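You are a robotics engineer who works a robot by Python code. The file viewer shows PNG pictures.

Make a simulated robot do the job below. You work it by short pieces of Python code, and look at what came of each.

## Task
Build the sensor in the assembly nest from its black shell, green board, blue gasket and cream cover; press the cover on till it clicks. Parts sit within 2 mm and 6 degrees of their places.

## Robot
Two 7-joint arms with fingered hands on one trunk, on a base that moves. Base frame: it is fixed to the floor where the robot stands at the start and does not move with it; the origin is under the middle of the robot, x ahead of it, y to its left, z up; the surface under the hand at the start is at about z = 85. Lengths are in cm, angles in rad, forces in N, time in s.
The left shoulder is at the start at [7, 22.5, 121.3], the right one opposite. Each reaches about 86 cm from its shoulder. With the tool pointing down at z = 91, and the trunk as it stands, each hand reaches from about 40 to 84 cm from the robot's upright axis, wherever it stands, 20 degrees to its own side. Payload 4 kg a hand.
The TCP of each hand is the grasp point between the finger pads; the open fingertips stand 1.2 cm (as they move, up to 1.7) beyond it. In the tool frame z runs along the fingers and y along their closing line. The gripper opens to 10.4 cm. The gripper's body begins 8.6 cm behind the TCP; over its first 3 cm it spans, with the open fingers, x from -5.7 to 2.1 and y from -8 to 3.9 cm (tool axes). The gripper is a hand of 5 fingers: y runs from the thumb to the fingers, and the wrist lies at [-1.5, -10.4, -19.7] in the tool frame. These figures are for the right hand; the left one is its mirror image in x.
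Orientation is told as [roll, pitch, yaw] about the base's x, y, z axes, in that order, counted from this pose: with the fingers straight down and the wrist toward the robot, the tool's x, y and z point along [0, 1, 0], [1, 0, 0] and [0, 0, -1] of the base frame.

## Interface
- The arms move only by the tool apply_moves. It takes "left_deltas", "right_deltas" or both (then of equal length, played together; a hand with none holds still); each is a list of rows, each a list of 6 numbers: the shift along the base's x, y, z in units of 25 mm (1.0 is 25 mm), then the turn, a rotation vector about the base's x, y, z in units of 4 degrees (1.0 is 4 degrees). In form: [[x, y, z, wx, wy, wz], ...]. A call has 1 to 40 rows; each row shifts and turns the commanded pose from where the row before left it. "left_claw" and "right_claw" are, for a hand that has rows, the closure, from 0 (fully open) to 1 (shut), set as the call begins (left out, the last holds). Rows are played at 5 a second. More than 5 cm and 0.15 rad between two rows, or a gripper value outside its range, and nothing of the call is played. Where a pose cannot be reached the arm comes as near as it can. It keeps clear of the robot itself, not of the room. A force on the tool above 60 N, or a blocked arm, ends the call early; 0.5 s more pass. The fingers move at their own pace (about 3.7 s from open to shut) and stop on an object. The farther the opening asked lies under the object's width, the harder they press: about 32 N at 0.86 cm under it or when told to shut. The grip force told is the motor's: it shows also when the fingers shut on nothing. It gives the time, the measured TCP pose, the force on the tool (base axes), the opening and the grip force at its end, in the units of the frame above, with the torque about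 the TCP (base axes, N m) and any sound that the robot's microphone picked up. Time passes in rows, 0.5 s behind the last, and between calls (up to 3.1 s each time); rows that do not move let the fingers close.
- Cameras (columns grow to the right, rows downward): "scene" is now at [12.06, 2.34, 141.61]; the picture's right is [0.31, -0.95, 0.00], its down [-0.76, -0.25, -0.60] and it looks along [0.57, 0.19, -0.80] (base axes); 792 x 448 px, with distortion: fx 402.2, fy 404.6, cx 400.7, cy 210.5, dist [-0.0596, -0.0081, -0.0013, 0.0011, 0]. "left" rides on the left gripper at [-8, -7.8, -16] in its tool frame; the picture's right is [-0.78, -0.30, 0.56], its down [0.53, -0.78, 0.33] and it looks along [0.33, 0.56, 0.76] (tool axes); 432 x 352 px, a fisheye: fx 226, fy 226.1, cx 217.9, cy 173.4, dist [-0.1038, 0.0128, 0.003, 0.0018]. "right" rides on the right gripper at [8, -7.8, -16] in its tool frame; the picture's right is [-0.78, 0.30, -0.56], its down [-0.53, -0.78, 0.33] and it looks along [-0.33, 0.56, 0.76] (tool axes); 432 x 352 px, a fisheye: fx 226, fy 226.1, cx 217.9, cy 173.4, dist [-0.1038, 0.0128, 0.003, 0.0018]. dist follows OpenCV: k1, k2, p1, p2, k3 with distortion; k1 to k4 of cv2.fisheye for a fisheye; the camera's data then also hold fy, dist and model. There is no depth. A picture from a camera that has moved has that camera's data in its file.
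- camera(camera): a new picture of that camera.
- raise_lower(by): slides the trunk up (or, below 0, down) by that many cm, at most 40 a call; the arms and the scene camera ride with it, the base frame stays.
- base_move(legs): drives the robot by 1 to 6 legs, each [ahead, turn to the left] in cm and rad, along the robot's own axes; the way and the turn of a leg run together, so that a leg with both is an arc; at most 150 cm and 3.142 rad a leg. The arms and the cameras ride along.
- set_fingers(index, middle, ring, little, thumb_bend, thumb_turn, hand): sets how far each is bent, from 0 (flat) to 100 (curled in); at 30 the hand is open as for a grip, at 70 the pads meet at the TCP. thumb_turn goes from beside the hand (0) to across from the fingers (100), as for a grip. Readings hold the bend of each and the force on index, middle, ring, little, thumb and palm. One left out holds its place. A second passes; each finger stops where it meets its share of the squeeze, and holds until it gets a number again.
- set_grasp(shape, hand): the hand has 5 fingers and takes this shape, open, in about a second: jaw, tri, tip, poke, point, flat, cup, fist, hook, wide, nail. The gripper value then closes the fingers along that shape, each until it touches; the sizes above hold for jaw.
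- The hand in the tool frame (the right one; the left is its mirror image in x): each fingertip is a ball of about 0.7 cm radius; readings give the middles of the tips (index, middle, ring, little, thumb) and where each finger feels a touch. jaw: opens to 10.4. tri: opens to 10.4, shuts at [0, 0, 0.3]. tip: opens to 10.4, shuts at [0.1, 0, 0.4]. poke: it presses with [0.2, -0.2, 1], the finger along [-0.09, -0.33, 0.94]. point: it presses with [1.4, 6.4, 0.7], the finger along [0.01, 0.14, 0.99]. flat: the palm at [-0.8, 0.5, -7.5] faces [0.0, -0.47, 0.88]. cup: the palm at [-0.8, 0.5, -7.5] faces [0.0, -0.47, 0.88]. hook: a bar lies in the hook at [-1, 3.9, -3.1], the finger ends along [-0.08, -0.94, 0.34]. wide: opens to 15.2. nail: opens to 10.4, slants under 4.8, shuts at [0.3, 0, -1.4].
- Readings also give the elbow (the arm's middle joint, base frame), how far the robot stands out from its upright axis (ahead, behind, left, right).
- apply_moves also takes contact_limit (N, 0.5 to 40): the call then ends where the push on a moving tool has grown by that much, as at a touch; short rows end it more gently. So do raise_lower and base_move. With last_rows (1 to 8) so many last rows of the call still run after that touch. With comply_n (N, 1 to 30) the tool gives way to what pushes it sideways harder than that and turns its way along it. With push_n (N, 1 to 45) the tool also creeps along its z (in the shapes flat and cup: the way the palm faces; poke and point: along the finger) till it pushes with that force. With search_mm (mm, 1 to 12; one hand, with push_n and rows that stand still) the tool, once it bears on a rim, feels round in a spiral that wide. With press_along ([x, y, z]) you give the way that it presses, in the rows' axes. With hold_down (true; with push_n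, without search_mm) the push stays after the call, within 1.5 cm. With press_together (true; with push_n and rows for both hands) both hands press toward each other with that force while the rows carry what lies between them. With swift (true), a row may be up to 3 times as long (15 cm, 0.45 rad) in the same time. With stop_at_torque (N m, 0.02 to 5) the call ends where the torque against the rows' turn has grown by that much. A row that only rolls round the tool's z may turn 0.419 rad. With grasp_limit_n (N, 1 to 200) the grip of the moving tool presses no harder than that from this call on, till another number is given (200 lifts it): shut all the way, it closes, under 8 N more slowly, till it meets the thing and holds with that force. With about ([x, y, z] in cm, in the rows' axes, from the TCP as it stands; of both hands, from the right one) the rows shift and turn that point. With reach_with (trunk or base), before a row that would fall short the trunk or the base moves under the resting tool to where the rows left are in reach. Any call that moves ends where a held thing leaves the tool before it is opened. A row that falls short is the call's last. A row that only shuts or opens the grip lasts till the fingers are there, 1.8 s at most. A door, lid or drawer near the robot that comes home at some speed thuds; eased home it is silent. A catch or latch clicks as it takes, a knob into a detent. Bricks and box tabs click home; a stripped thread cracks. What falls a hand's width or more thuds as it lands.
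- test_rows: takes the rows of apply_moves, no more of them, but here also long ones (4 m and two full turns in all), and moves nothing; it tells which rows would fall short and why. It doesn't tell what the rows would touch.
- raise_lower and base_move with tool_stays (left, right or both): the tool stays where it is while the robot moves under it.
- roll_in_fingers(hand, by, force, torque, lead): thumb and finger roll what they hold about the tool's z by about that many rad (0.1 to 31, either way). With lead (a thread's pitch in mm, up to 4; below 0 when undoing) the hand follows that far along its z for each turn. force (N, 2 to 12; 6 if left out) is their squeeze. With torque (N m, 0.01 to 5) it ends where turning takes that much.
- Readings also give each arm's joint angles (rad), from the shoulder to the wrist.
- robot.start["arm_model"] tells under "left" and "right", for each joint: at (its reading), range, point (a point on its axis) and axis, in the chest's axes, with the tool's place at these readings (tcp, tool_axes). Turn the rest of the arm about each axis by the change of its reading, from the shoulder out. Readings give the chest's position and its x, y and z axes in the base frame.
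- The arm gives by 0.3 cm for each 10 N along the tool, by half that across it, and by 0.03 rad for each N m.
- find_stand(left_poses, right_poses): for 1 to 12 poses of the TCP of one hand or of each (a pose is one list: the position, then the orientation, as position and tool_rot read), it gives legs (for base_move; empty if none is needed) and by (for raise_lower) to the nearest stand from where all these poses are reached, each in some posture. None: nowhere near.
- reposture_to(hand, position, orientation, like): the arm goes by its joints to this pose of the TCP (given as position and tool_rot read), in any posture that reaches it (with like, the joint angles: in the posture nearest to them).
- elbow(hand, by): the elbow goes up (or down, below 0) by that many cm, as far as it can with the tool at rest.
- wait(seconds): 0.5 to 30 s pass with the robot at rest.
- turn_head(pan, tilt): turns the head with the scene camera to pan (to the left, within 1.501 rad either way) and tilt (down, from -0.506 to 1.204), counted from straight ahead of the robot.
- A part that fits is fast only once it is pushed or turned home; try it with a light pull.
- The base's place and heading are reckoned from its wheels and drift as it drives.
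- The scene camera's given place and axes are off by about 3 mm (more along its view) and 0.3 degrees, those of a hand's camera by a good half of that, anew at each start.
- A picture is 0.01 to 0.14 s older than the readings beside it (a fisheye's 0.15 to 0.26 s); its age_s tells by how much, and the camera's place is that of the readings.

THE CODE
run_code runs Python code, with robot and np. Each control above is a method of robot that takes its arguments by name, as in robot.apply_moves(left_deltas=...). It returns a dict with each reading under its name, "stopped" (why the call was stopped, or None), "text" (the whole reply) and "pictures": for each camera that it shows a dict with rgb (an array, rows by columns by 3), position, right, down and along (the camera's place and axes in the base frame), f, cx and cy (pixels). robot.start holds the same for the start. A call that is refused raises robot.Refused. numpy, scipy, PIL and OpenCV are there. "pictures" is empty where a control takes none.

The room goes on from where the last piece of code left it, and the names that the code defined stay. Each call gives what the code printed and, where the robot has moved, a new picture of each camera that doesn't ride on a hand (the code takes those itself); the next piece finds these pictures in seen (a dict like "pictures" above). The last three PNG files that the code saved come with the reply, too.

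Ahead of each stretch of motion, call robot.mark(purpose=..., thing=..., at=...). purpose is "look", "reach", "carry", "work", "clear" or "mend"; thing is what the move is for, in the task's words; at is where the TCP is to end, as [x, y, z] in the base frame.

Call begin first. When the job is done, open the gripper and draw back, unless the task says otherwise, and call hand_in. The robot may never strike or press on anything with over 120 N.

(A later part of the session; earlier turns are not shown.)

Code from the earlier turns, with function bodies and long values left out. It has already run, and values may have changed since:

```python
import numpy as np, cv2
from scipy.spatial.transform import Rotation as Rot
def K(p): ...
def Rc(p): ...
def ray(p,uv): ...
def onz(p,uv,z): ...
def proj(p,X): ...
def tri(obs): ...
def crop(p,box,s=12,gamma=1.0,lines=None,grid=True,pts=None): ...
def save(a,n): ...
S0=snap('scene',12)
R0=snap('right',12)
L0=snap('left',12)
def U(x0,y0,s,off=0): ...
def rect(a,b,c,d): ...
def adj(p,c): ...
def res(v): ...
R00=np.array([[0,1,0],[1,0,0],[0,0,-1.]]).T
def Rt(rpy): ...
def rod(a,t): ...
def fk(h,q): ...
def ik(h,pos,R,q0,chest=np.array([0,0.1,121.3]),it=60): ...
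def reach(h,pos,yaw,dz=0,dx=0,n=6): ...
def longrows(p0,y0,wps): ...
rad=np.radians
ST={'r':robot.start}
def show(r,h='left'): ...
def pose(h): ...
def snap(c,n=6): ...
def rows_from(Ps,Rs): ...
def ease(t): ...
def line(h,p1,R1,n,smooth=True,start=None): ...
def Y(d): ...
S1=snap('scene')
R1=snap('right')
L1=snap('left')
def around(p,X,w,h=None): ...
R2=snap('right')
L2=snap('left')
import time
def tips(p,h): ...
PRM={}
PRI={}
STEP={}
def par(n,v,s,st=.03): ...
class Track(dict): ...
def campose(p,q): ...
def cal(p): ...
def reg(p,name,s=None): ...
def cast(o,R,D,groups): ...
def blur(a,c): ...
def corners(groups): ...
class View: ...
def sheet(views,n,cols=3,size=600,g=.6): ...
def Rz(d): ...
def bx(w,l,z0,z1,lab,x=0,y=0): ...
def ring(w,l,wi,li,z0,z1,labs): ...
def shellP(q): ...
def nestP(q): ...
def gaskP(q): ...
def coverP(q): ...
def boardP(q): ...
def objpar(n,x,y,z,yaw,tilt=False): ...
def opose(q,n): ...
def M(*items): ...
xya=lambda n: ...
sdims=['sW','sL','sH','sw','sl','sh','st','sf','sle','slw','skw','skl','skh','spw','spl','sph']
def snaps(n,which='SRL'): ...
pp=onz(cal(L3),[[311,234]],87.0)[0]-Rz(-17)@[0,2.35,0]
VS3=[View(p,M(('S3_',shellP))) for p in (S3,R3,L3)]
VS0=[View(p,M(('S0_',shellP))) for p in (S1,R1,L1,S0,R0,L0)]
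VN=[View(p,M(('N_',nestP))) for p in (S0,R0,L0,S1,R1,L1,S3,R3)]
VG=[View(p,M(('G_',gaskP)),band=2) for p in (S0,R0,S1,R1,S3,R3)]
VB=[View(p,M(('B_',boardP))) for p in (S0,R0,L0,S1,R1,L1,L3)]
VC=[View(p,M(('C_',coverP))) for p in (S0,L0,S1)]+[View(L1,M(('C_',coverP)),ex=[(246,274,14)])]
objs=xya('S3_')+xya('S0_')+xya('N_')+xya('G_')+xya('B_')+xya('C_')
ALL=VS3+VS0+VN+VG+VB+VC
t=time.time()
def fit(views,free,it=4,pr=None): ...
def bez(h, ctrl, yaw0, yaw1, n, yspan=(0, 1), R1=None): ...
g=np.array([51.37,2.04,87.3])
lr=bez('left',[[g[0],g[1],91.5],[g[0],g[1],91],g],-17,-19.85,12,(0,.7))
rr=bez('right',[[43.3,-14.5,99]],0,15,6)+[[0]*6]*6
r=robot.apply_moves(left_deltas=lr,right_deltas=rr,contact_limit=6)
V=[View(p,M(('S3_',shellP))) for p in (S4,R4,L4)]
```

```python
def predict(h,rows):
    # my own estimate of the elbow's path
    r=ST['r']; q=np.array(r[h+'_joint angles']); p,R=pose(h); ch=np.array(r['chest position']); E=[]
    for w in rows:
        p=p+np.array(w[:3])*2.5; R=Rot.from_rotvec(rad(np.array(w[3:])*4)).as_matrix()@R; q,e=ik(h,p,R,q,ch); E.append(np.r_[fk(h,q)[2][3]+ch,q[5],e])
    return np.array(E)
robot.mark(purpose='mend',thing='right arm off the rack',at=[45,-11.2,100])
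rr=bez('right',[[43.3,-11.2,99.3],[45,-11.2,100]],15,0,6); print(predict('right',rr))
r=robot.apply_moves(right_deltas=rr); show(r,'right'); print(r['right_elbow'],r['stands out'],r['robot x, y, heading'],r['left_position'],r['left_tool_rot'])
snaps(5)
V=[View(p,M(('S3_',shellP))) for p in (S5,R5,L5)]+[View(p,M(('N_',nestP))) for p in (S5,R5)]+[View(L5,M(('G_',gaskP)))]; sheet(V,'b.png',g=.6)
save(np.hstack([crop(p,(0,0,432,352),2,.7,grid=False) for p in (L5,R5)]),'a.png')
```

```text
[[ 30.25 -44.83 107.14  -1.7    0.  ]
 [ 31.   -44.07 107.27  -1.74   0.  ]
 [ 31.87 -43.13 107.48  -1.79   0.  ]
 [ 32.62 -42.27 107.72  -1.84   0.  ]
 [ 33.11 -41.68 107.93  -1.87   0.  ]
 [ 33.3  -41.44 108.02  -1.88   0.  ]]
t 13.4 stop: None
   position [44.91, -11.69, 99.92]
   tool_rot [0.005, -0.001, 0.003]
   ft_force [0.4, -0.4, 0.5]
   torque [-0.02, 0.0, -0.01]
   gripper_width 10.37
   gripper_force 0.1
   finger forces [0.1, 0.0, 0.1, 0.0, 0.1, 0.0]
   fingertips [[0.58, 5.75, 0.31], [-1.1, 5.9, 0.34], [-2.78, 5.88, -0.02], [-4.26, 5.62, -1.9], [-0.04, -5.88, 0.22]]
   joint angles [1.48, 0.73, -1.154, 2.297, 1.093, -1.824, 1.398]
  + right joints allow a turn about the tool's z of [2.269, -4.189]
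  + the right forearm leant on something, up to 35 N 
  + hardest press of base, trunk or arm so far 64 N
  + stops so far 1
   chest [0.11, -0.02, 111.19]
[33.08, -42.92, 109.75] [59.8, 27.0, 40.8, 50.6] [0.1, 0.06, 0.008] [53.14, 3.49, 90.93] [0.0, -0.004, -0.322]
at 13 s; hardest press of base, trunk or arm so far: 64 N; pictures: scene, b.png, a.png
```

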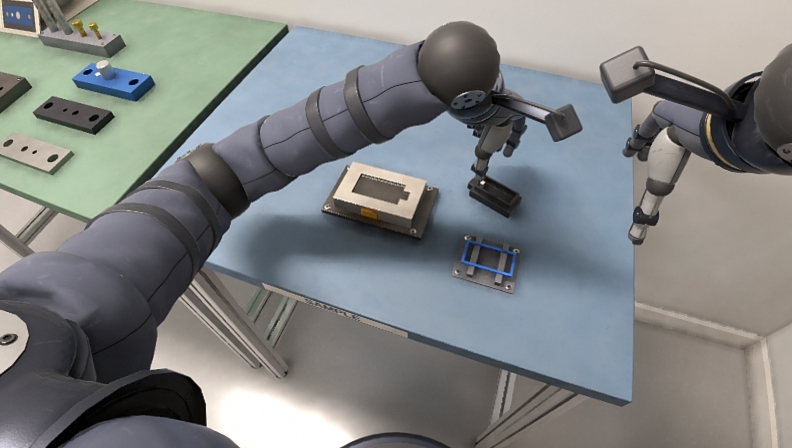

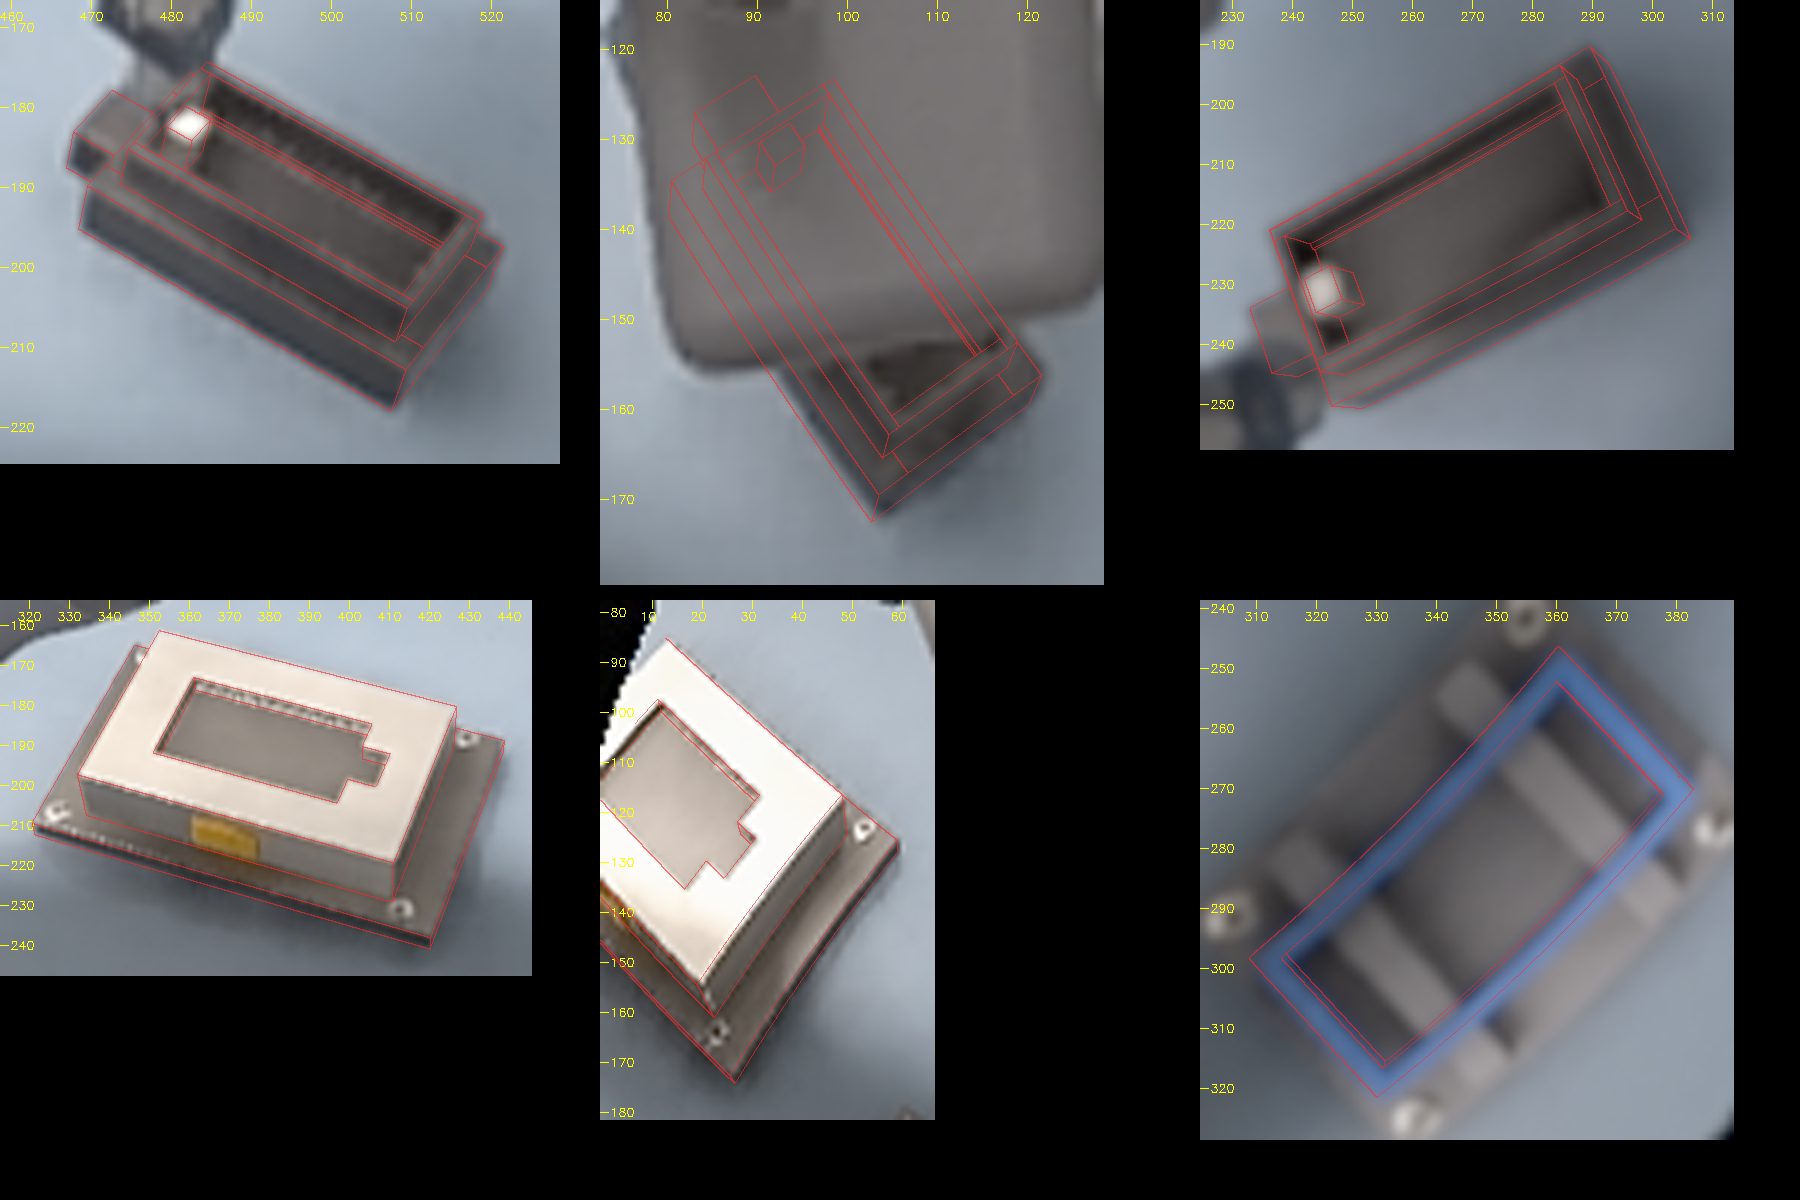

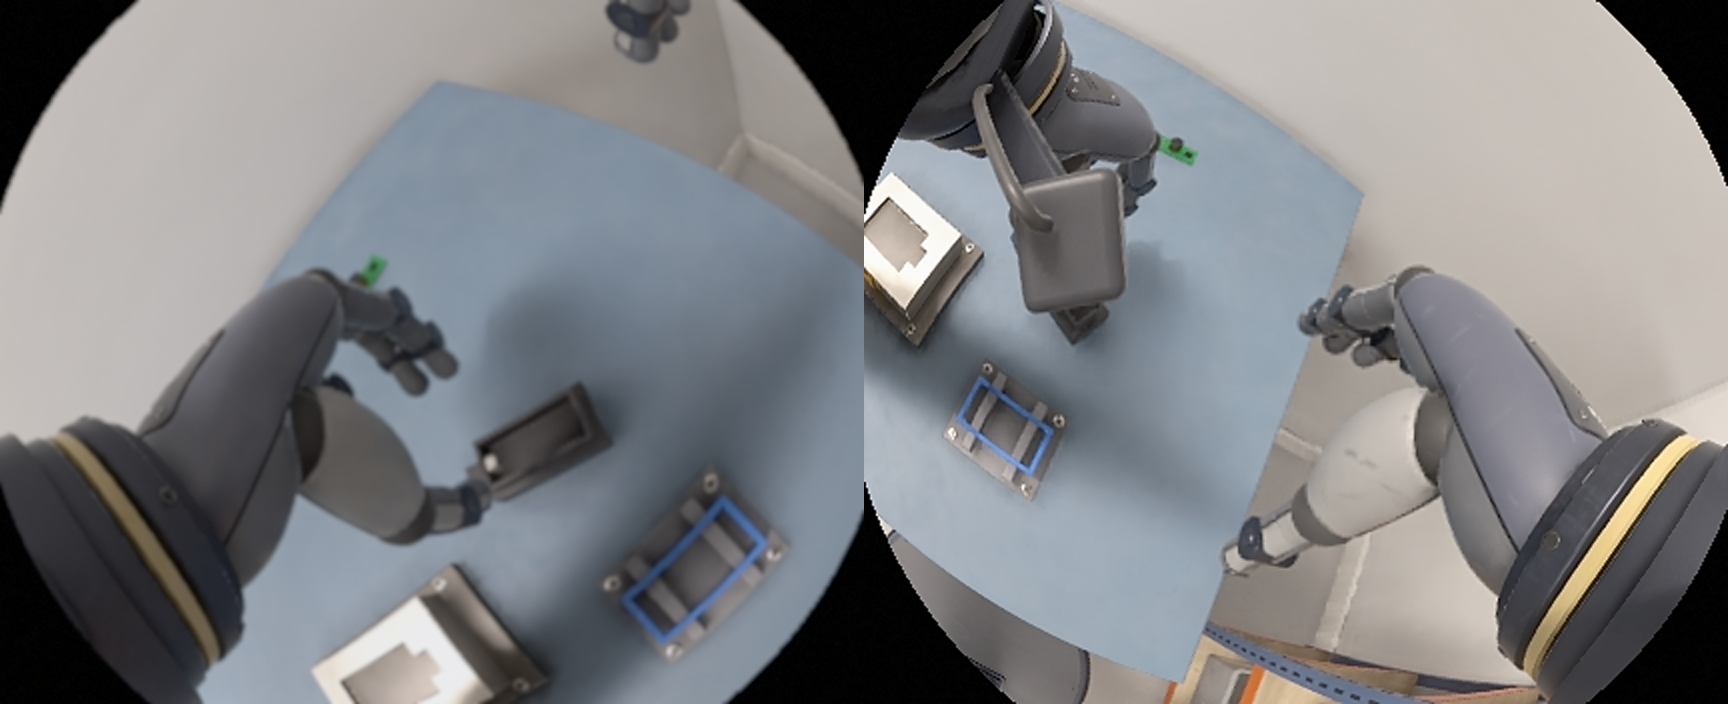

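```python
def yawof(h): return np.degrees(ST['r'][h+'_tool_rot'][2])
robot.mark(purpose='reach',thing='black shell',at=list(g))
lr=bez('left',[[g[0],g[1],90.9],[g[0],g[1],90],g],yawof('left'),-19.85,8,(0,.6))
r=robot.apply_moves(left_deltas=lr,contact_limit=6); show(r); print(r['right_elbow'])
snaps(6)
V=[View(p,M(('S3_',shellP))) for p in (S6,R6,L6)]; sheet(V,'b.png',g=.5)
save(np.hstack([crop(cal(p),around(p,g,w),s_,.5,pts=tips(p,'left')[[0,1,4]]) for p,w,s_ in ((S6,80,10),(L6,100,8))]),'c.png')
```

```text
t 16.1 stop: None
   position [51.31, 1.99, 87.29]
   tool_rot [-0.002, -0.003, -0.349]
   ft_force [0.0, 0.6, -0.1]
   torque [0.02, 0.01, -0.03]
   gripper_width 4.76
   gripper_force 0.0
   finger forces [0.1, 0.0, 0.1, 0.1, 0.0, 0.1]
   fingertips [[-0.89, 3.08, 0.44], [0.91, 3.11, 0.36], [2.54, -0.67, -5.53], [3.63, -0.86, -6.23], [-0.03, -3.21, 0.33]]
   joint angles [0.935, 0.382, -0.986, 1.979, 0.59, -1.62, 0.808]
  + left joints allow a turn about the tool's z of [3.665, -1.396]
  + hardest press of base, trunk or arm so far 64 N
  + stops so far 1
   chest [0.1, -0.02, 111.19]
[33.08, -42.92, 109.75]
at 16 s; hardest press of base, trunk or arm so far: 64 N; pictures: scene, b.png, c.png
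```

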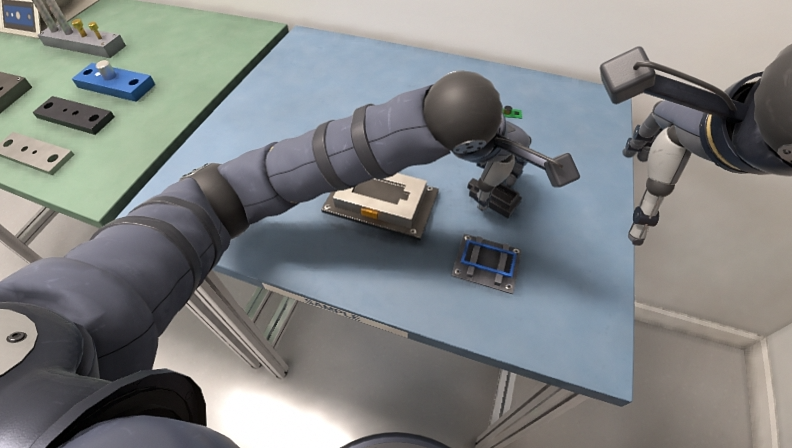

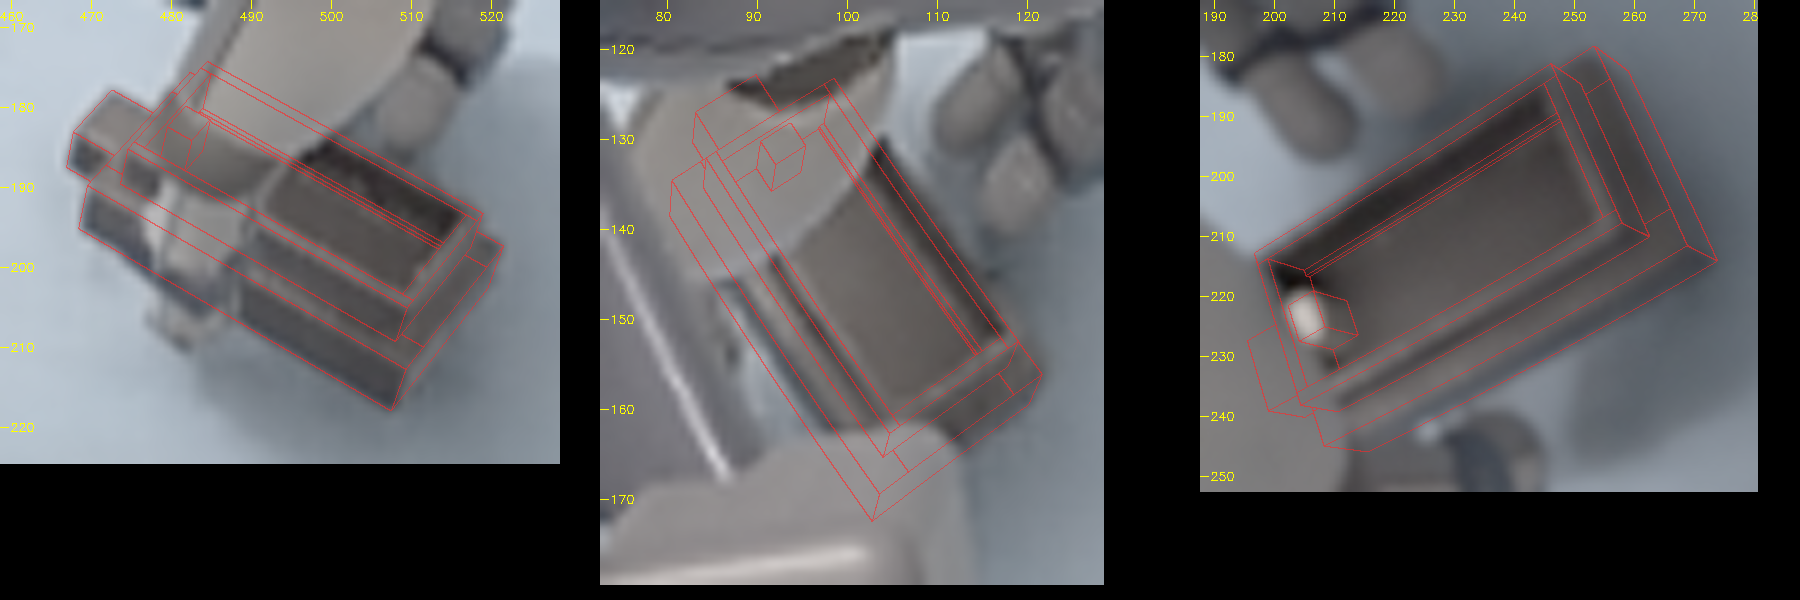

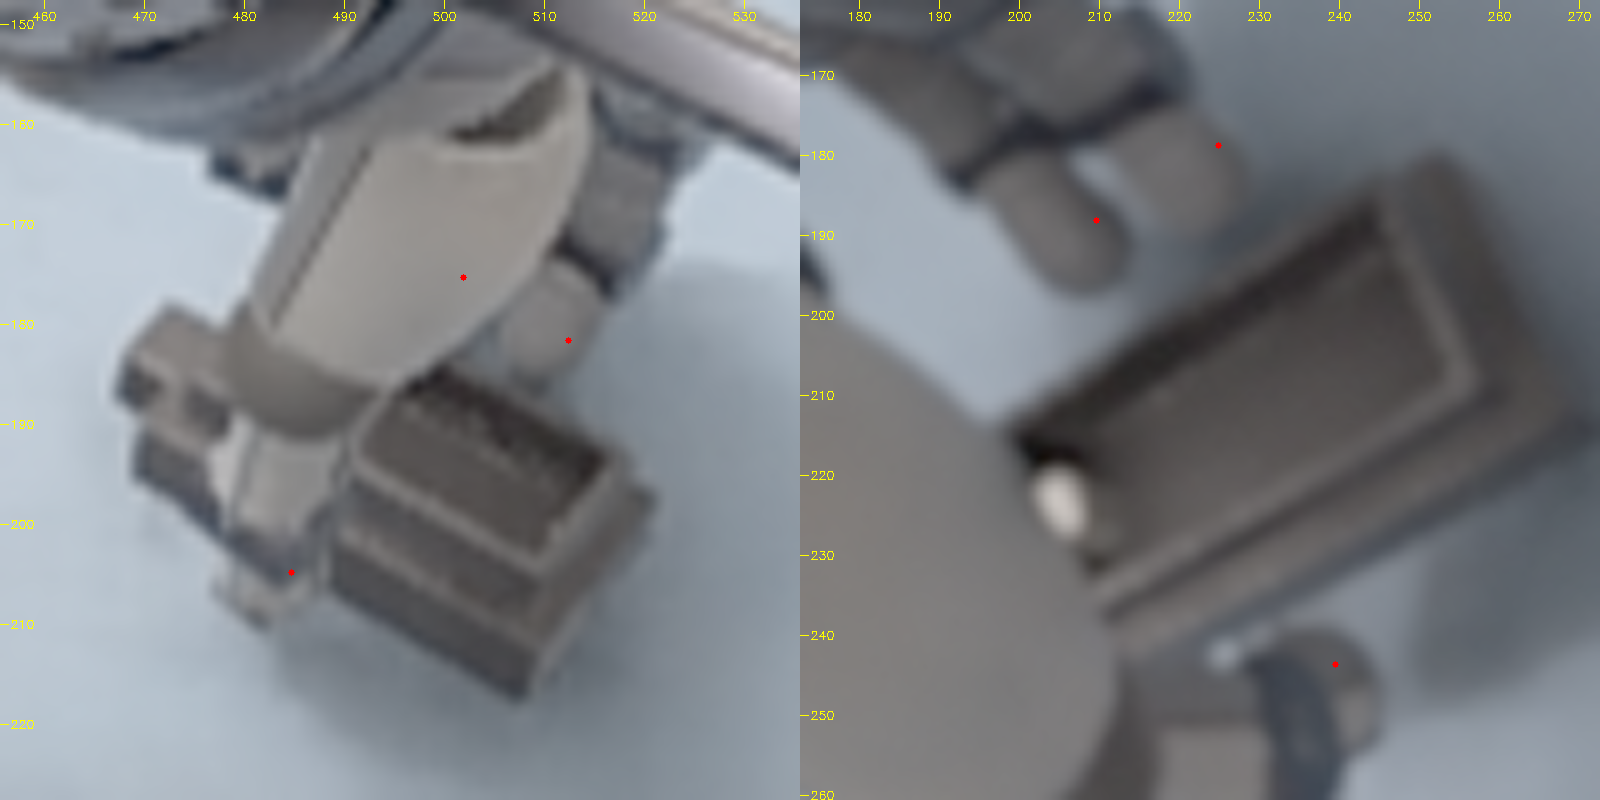

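```python
np.set_printoptions(precision=3)
for h,ps in (('left',(L1,L2,L3,L4,L5,L6)),('right',(R1,R2,R3,R4,R5,R6))):
  for p in ps:
    s=p['st']; R=Rt(s[h+'_tool_rot']); print(p['id'],R.T@(p['position']-np.array(s[h+'_position'])),R.T@p['along'],R.T@p['right'],s['robot x, y, heading'])
for p in (S1,S3,S4,S5,S6):
    s=p['st']; R=np.array(s['chest axes']).T; print(p['id'],R.T@(p['position']-np.array(s['chest position'])),R.T@p['along'],R.T@p['right'], (np.array(s['chest position'])+R@fk('left',s['left_joint angles'])[0])-s['left_position'])
print(proj(cal(L3),tips(L3,'left')[[0,1,4]]),proj(cal(L6),tips(L6,'left')[[0,1,4]]))
```

```text
iL1 [ -7.918  -7.648 -16.012] [0.333 0.557 0.761] [-0.777 -0.295  0.556] [0.05, 0.06, -0.001]
iL2 [ -8.06   -7.713 -15.896] [0.336 0.557 0.76 ] [-0.774 -0.296  0.559] [0.05, 0.06, -0.001]
iL3 [ -8.047  -7.674 -15.911] [0.336 0.555 0.761] [-0.774 -0.297  0.559] [0.05, 0.06, -0.001]
iL4 [ -7.848  -7.67  -16.042] [0.337 0.555 0.76 ] [-0.774 -0.296  0.56 ] [0.04, 0.06, 0.008]
iL5 [ -7.851  -7.858 -16.162] [0.334 0.555 0.762] [-0.776 -0.298  0.557] [0.1, 0.06, 0.008]
iL6 [ -7.736  -7.875 -16.088] [0.334 0.555 0.762] [-0.776 -0.297  0.557] [0.1, 0.06, 0.008]
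iR1 [  8.216  -7.628 -16.057] [-0.335  0.554  0.762] [-0.776  0.297 -0.557] [0.05, 0.06, -0.001]
iR2 [  7.946  -7.798 -15.858] [-0.336  0.553  0.762] [-0.776  0.297 -0.557] [0.05, 0.06, -0.001]
iR3 [  7.956  -7.788 -15.858] [-0.336  0.553  0.762] [-0.776  0.296 -0.557] [0.05, 0.06, -0.001]
iR4 [  8.196  -7.693 -15.885] [-0.336  0.555  0.761] [-0.776  0.294 -0.558] [0.04, 0.06, 0.008]
iR5 [  8.032  -7.5   -15.858] [-0.335  0.555  0.761] [-0.776  0.296 -0.557] [0.1, 0.06, 0.008]
iR6 [  8.032  -7.532 -15.853] [-0.335  0.556  0.76 ] [-0.776  0.295 -0.557] [0.1, 0.06, 0.008]
iS1 [12.164  2.208 20.358] [ 0.571  0.189 -0.799] [ 0.314 -0.949 -0.   ] [-0.103  0.065 -0.003]
iS3 [12.156  2.2   20.352] [ 0.571  0.189 -0.799] [ 0.314 -0.949 -0.   ] [-0.218 -0.075 -0.167]
iS4 [12.048  2.332 20.194] [ 0.571  0.189 -0.799] [ 0.314 -0.949 -0.   ] [-0.054 -0.001  0.195]
iS5 [11.999  2.341 20.412] [ 0.571  0.189 -0.799] [ 0.314 -0.949  0.   ] [-0.05   0.033 -0.044]
iS6 [12.     2.342 20.411] [ 0.571  0.189 -0.799] [ 0.314 -0.949  0.   ] [-0.093  0.05  -0.099]
[[222.125 181.443]
 [206.898 190.791]
 [236.54  246.928]] [[224.822 178.772]
 [209.586 188.14 ]
 [239.494 243.628]]
at 16 s; hardest press of base, trunk or arm so far: 64 N; pictures: none, as the robot has not moved
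```

```python
HP={'left':[L1,L3,L4,L5,L6],'right':[R1,R3,R4,R5]}
RCT={h:Rot.from_matrix([Rt(p['st'][h+'_tool_rot']).T@Rc(p) for p in HP[h]]).mean().as_matrix() for h in HP}
OFF={'left':np.array([-8,-7.78,-16.]),'right':np.array([8,-7.78,-16.])}
print(RCT['left'].T,RCT['right'].T)
def hpose(p):
    h=p['cam']; R=Rc(p)@RCT[h].T; return np.array(p['position'])-R@OFF[h],R
def pose(h): return hpose(dict(robot.camera(camera=h)['pictures'][h],cam=h))
def rpy(R): return Rot.from_matrix(R@R00.T).as_euler('xyz',degrees=True)
def yawof(h): return rpy(pose(h)[1])[2]
def tips(p,h=None):
    t,R=hpose(p); return t+np.array(p['st'][p['cam']+'_fingertips'])@R.T
for p in (L0,L1,L3,L5,L6): t,R=hpose(p); print(t,rpy(R))
print(proj(cal(L6),tips(L6)[[0,1,4]]))
thumbL=[(150,185),(178,198),(198,212),(208,228),(213,240),(228,240),(236,236),(247,243),(247,280),(150,280)]
V5=[View(L5,M(('S3_',shellP)),ex=[thumbL]),View(L5,M(('G_',gaskP))),View(L5,M(('N_',nestP))),View(S5,M(('N_',nestP))),View(R5,M(('G_',gaskP)),band=2),View(R5,M(('N_',nestP))),View(L6,M(('S3_',shellP)),ex=[thumbL,(222,182,10),(207,190,10)])]
ALL+=V5
fit(ALL,list(PRM),8)
print('tips',tips(L6)[[0,1,4]],'ledge',PRM['zt']+PRM['sH'],'rim',PRM['zt']+PRM['sh'])
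print(proj(cal(L6),tips(L6)[[0,1,4]]))
save(np.hstack([crop(cal(p),around(p,g,w),s_,.5,pts=tips(L6)[[0,1,4]]) for p,w,s_ in ((S6,60,10),(R6,60,10),(L6,100,6))]),'c.png')
```

```text
[[-0.775 -0.297  0.558]
 [ 0.535 -0.777  0.331]
 [ 0.335  0.555  0.761]] [[-0.776  0.296 -0.557]
 [-0.534 -0.778  0.331]
 [-0.335  0.554  0.762]]
[ 48.49   34.091 115.475] [-0.111 -0.005  0.01 ]
[ 48.447  34.039 105.508] [-0.142 -0.056 -0.011]
[58.169  8.193 90.988] [ -0.035   0.199 -16.646]
[53.094  3.644 91.076] [ -0.051  -0.166 -18.475]
[51.303  2.262 87.37 ] [ -0.147  -0.151 -20.009]
[[222.578 180.772]
 [207.396 190.083]
 [236.921 245.861]]
scene0=-0.350(0.006), scene1=0.126(0.007), scene2=0.344(0.008), scene3=0.000(0.000), scene4=-0.004(0.000), scene5=-0.002(0.000), right0=0.163(0.009), right1=0.023(0.008), right2=0.152(0.008), right3=0.001(0.001), right4=0.002(0.001), right5=0.001(0.000), left0=0.051(0.008), left1=0.140(0.008), left2=-0.124(0.008), left3=0.001(0.001), left4=-0.001(0.001), left5=0.001(0.000), sW=3.535(0.012), sL=6.632(0.011), sH=1.221(0.016), sw=2.727(0.010), sl=5.731(0.012), sh=2.197(0.012), st=0.219(0.007), sf=1.132(0.048), sle=1.239(0.033), slw=0.048(0.033), skw=1.333(0.019), skl=0.979(0.013), skh=1.023(0.022), spw=0.656(0.011), spl=0.531(0.010), sph=2.045(0.011), nW=7.218(0.006), nL=11.517(0.007), nO=-0.254(0.005), nH=2.299(0.011), pW=3.729(0.008), pL=6.837(0.009), pD=0.649(0.024), kW=1.545(0.015), kL=1.030(0.011), gW=3.665(0.016), gL=6.625(0.016), gT=0.412(0.010), gH=0.404(0.031), cW=3.665(0.012), cL=6.643(0.013), cH=0.897(0.015), bW=2.191(0.021), bL=5.150(0.026), bH=0.159(0.017), bR=0.674(0.014), bC=1.130(0.024), bY=-0.020(0.018), bnw=0.695(0.055), bnl=0.456(0.039), bcy=-1.640(0.029), bcw=0.823(0.039), nbW=9.116(0.011), nbL=14.881(0.013), nbH=0.734(0.020), nbO=-0.232(0.009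), zt=85.041(0.008), N_x=45.535(0.005), N_y=17.842(0.006), N_a=0.097(0.033), N_z=87.951(0.006), S0_x=58.171(0.008), S0_y=8.309(0.007), S0_a=-17.349(0.105), G_x=40.526(0.010), G_y=0.825(0.009), G_a=-0.010(0.172), G_z=86.126(0.026), C_x=42.366(0.010), C_y=40.900(0.011), C_a=12.762(0.127), B_x=71.306(0.015), B_y=3.604(0.013), B_a=10.940(0.250), S3_x=51.388(0.008), S3_y=2.033(0.007), S3_a=-19.733(0.109) | last step 0.43
tips [[53.894  0.37  86.94 ]
 [54.538  2.052 87.016]
 [48.277  3.331 87.032]] ledge 86.26145761161173 rim 87.23769987249179
[[222.216 181.684]
 [207.006 191.024]
 [236.59  246.876]]
at 16 s; hardest press of base, trunk or arm so far: 64 N; pictures: c.png
```

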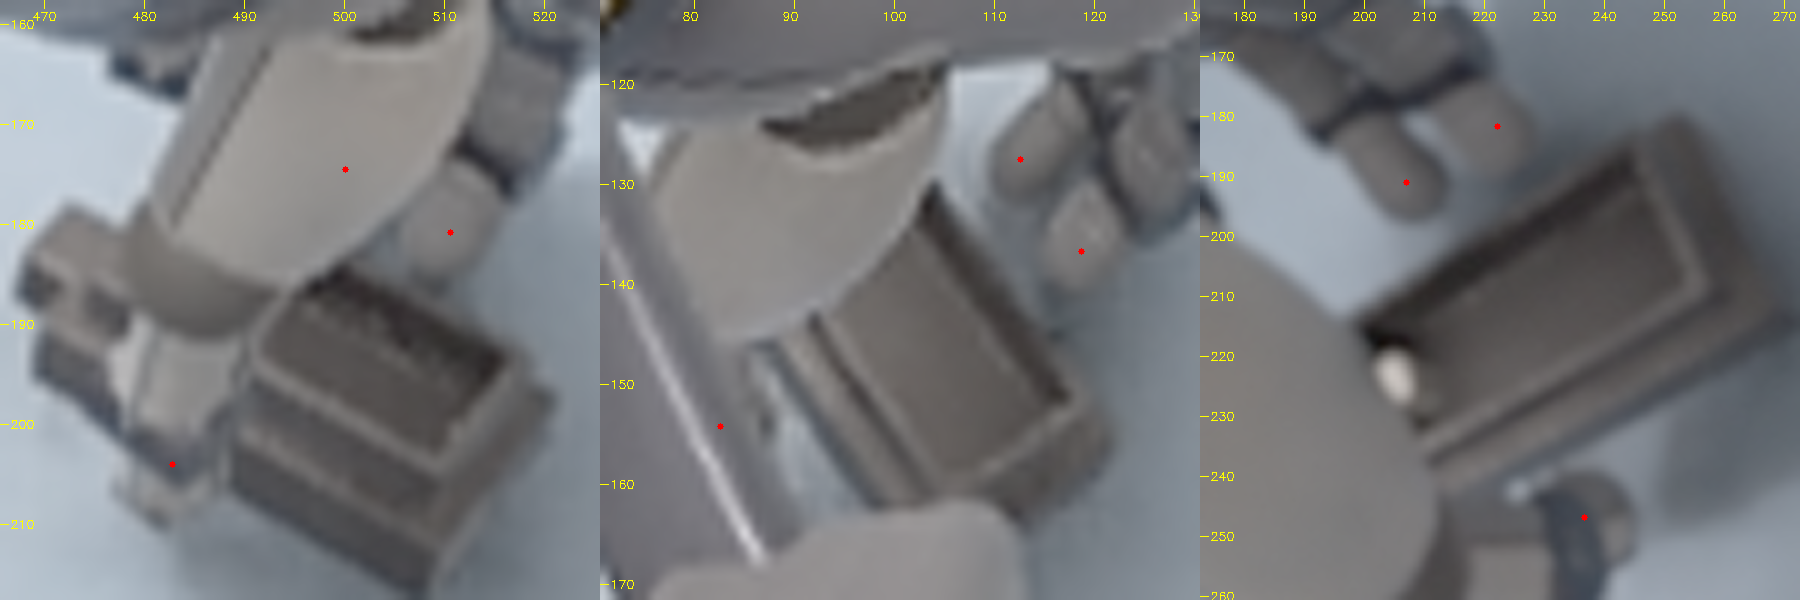

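```python
Z=[0]*6
r=robot.apply_moves(left_deltas=[[.12/2.5,-.2/2.5,-.05/2.5,0,0,0]]+[Z]*5,left_claw=1.0,grasp_limit_n=9); show(r); print({k:v for k,v in r.items() if 'touch' in k})
snaps(7)
V=[View(p,M(('S3_',shellP))) for p in (S7,R7,L7)]; sheet(V,'b.png',g=.5)
print(hpose(L7)[0],rpy(hpose(L7)[1]),tips(L7)[[0,1,4]])
```

```text
t 17.8 stop: None
   position [51.29, 1.97, 87.51]
   tool_rot [-0.001, -0.005, -0.349]
   ft_force [0.8, 0.6, 2.7]
   torque [0.0, -0.02, -0.03]
   gripper_width 2.79
   gripper_force 8.6
   finger forces [2.3, 3.3, 0.1, 0.0, 4.9, 0.0]
   fingertips [[-0.8, 1.92, 0.28], [0.97, 1.89, 0.29], [2.49, -0.72, -5.94], [3.61, -0.65, -6.59], [-0.07, -2.22, 0.3]]
   joint angles [0.937, 0.379, -0.988, 1.974, 0.586, -1.618, 0.806]
  + left_mean force [-0.17, 0.06, 1.07]
  + left_touch [[-0.81, 1.37, 0.59], [0.85, 1.53, 0.89], None, None, [0.0, -1.62, 0.41]]
  + right_mean force [0.24, 0.06, -0.1]
  + left joints allow a turn about the tool's z of [3.665, -1.222]
  + hardest press of base, trunk or arm so far 64 N
  + stops so far 1
   chest [0.08, -0.02, 111.19]
{'left_touch': [[-0.81, 1.37, 0.59], [0.85, 1.53, 0.89], None, None, [0.0, -1.62, 0.41]]}
[51.459  1.947 87.357] [ -0.096  -0.37  -20.05 ] [[52.99   0.536 87.091]
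 [53.569  2.209 87.078]
 [49.351  2.641 87.043]]
at 18 s; hardest press of base, trunk or arm so far: 64 N; pictures: scene, b.png
```

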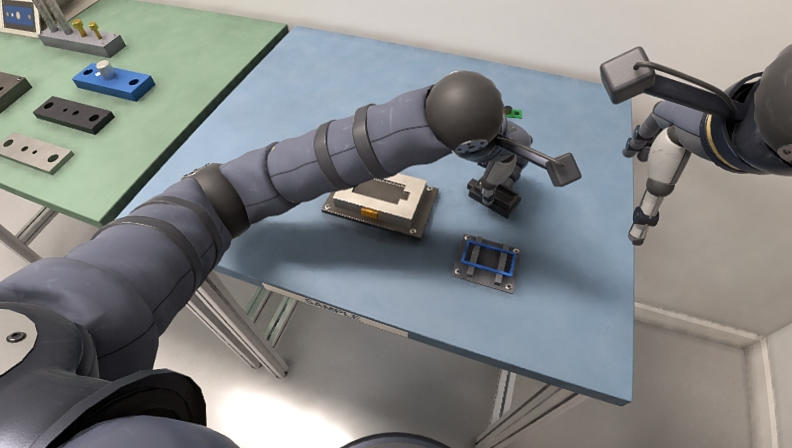

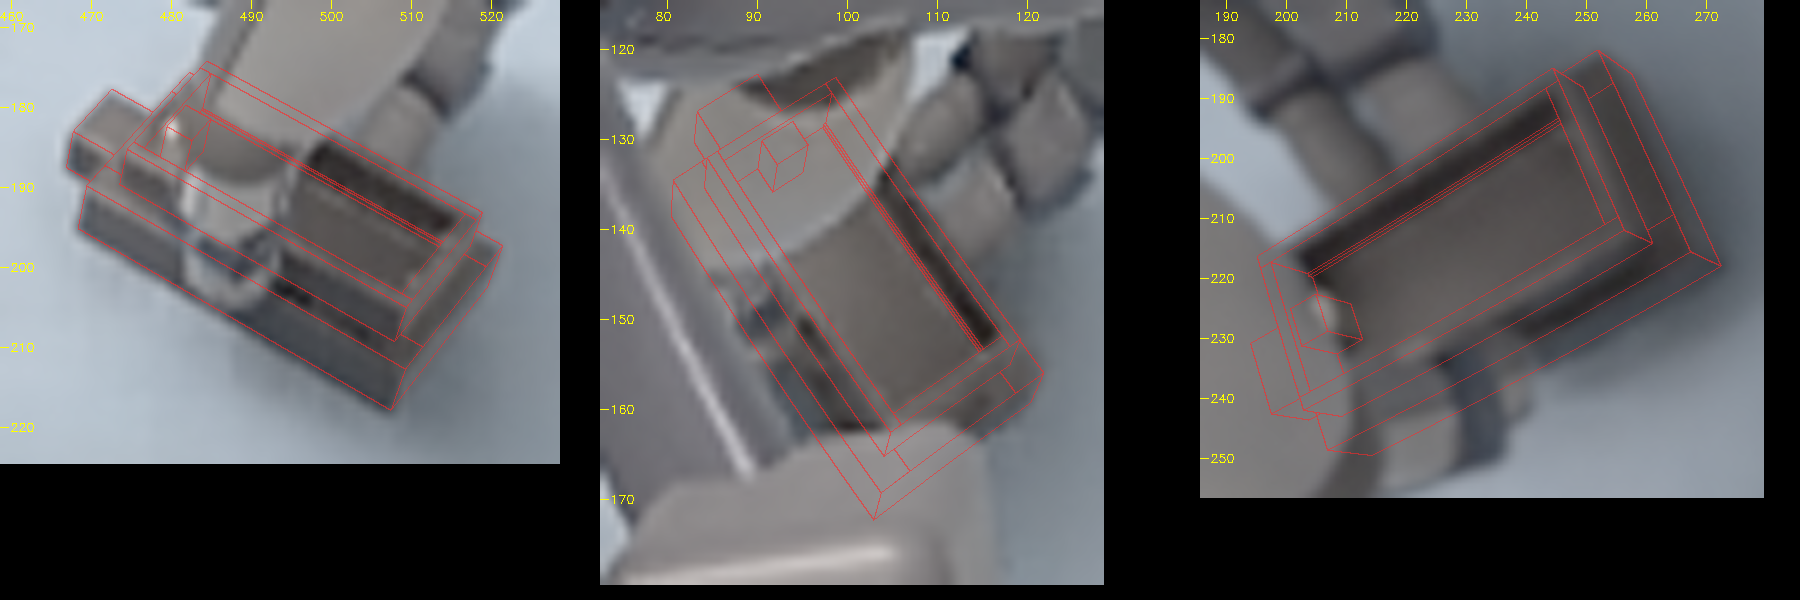

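```python
def trap(u,a=.2):
    u=np.clip(u,0,1); v=1/(1-a)
    return v*u*u/(2*a) if u<a else (1-v*(1-u)**2/(2*a) if u>1-a else v*(u-a/2))
def carry(h,p1,yaw0,yaw1,zc,n,up=.2,down=.8,xy=(.1,.9),ys=(.08,.97),R1=None):
    p0,Rr=pose(h); p1=np.array(p1,float); Ps=[];Rs=[]
    e0=Rot.from_matrix(Y(yaw0).T@Rr).as_rotvec(); e1=np.zeros(3) if R1 is None else Rot.from_matrix(Y(yaw1).T@R1).as_rotvec()
    sp=lambda u,a,b:np.clip((u-a)/(b-a),0,1)
    for u in np.linspace(0,1,n+1):
        p=p0+(p1-p0)*ease(sp(u,*xy)); p[2]=p0[2]+(zc-p0[2])*ease(sp(u,0,up))+(p1[2]-zc)*ease(sp(u,down,1)); k=trap(sp(u,*ys))
        Ps.append(p); Rs.append(Y(yaw0+(yaw1-yaw0)*k)@Rot.from_rotvec(e0*(1-k)+e1*k).as_matrix())
    return rows_from(Ps,Rs)
N=np.array([PRM['N_x'],PRM['N_y'],PRM['N_z']])
lr=carry('left',[N[0]-.1,N[1]+.05,91.0],-20,-180.2,92.3,32)
print(np.abs(lr).max(0)); print(predict('left',lr)[::3]); tr=robot.test_rows(left_deltas=lr)['text']; print(tr)
```

```text
[0.141 0.373 0.456 0.004 0.004 1.757]
[[ 32.918  33.404  93.75   -1.626   0.   ]
 [ 33.96   33.095  95.195  -1.677   0.001]
 [ 33.724  34.87   96.101  -1.607   0.   ]
 [ 32.438  37.767  96.55   -1.477   0.   ]
 [ 31.618  39.56   97.147  -1.464   0.   ]
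 [ 31.575  40.115  97.771  -1.578   0.   ]
 [ 32.173  39.821  98.514  -1.763   0.   ]
 [ 33.09   39.017  99.312  -1.967   0.   ]
 [ 34.14   40.285 104.72   -1.987   0.   ]
 [ 34.962  40.052 108.953  -1.987   0.   ]
 [ 35.293  39.589 109.598  -1.987   0.   ]]
every row is in reach
left fingertips at the last pose, as now bent (base frame): [[43.4, 18.7, 90.6], [43.4, 17.0, 90.6], [45.9, 15.4, 96.9], [46.0, 14.3, 97.5], [47.4, 17.8, 90.6]]
at 18 s; hardest press of base, trunk or arm so far: 64 N; pictures: scene
```

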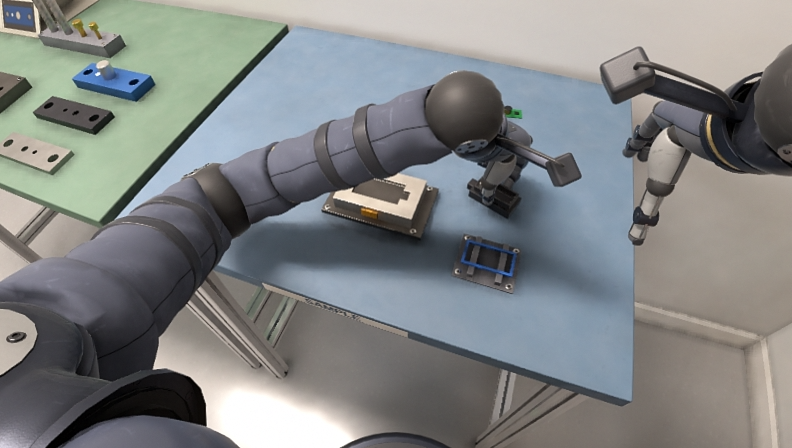

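```python
def replay(a,b,h):
    q=np.array(a['st'][h+'_joint angles']); qb=np.array(b['st'][h+'_joint angles']); pa,Ra_=fk(h,q)[:2]; pb,Rb=fk(h,qb)[:2]; w=Rot.from_matrix(Rb@Ra_.T).as_rotvec()
    for t in np.linspace(0,1,20): q,e=ik(h,pa+(pb-pa)*t,Rot.from_rotvec(w*t).as_matrix()@Ra_,q,np.zeros(3))
    ch=np.array(b['st']['chest position']); print(a['st'][h+'_elbow'],'->',b['st'][h+'_elbow'],'pred',fk(h,q)[2][3]+ch)
replay(L1,L3,'left');replay(L3,L5,'left');replay(L5,L6,'left');replay(L6,L7,'left');replay(R3,R4,'right');replay(R4,R5,'right')
```

```text
[23.19, 49.58, 101.96] -> [33.41, 35.91, 96.86] pred [32.966 34.341 94.79 ]
[33.41, 35.91, 96.86] -> [33.82, 33.77, 96.04] pred [34.15  33.476 95.731]
[33.82, 33.77, 96.04] -> [32.67, 33.26, 93.69] pred [32.906 33.264 93.616]
[32.67, 33.26, 93.69] -> [32.35, 33.42, 93.68] pred [32.913 33.128 93.573]
[35.72, -37.77, 105.62] -> [30.2, -45.89, 106.84] pred [ 29.942 -44.772 105.495]
[30.2, -45.89, 106.84] -> [33.08, -42.92, 109.75] pred [ 33.229 -42.474 107.721]
at 18 s; hardest press of base, trunk or arm so far: 64 N; pictures: none, as the robot has not moved
```

```python
robot.mark(purpose='carry',thing='black shell',at=[N[0],N[1],89.7])
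r=robot.apply_moves(left_deltas=lr+[Z]); show(r); print(r['left_elbow'],r['right_elbow'])
snaps(8)
print(hpose(L8)[0],rpy(hpose(L8)[1]))
save(np.hstack([crop(p,around(p,N+[0,0,1.5],w),s_,.55) for p,w,s_ in ((S8,100,6),(R8,100,6),(L8,150,4))]),'c.png')
save(crop(L8,(170,150,300,280),9,.55),'a.png')
```

```text
t 24.7 stop: None
   position [45.34, 17.9, 90.93]
   tool_rot [0.001, 0.008, 3.136]
   ft_force [-0.4, -0.1, -0.5]
   torque [0.0, -0.01, -0.01]
   gripper_width 2.48
   gripper_force 9.7
   finger forces [4.5, 4.4, 0.0, 0.0, 9.2, 0.1]
   fingertips [[-0.83, 1.75, 0.38], [0.85, 1.99, 0.41], [2.49, -0.35, -6.52], [3.72, -0.49, -7.14], [0.01, -1.96, 0.27]]
   joint angles [1.587, 0.597, -1.614, 1.518, 2.11, -1.916, -2.15]
  + left_touch [[-0.8, 1.32, 0.41], [0.53, 1.61, 1.0], None, None, [0.02, -1.56, 0.47]]
  + left joints allow a turn about the tool's z of [1.047, -4.712]
  + hardest press of base, trunk or arm so far 64 N
  + stops so far 1
   chest [0.08, -0.08, 111.4]
[35.12, 39.86, 111.68] [33.24, -42.7, 109.61]
[45.427 17.96  90.963] [  0.113   0.463 179.765]
at 25 s; hardest press of base, trunk or arm so far: 64 N; pictures: scene, c.png, a.png
```

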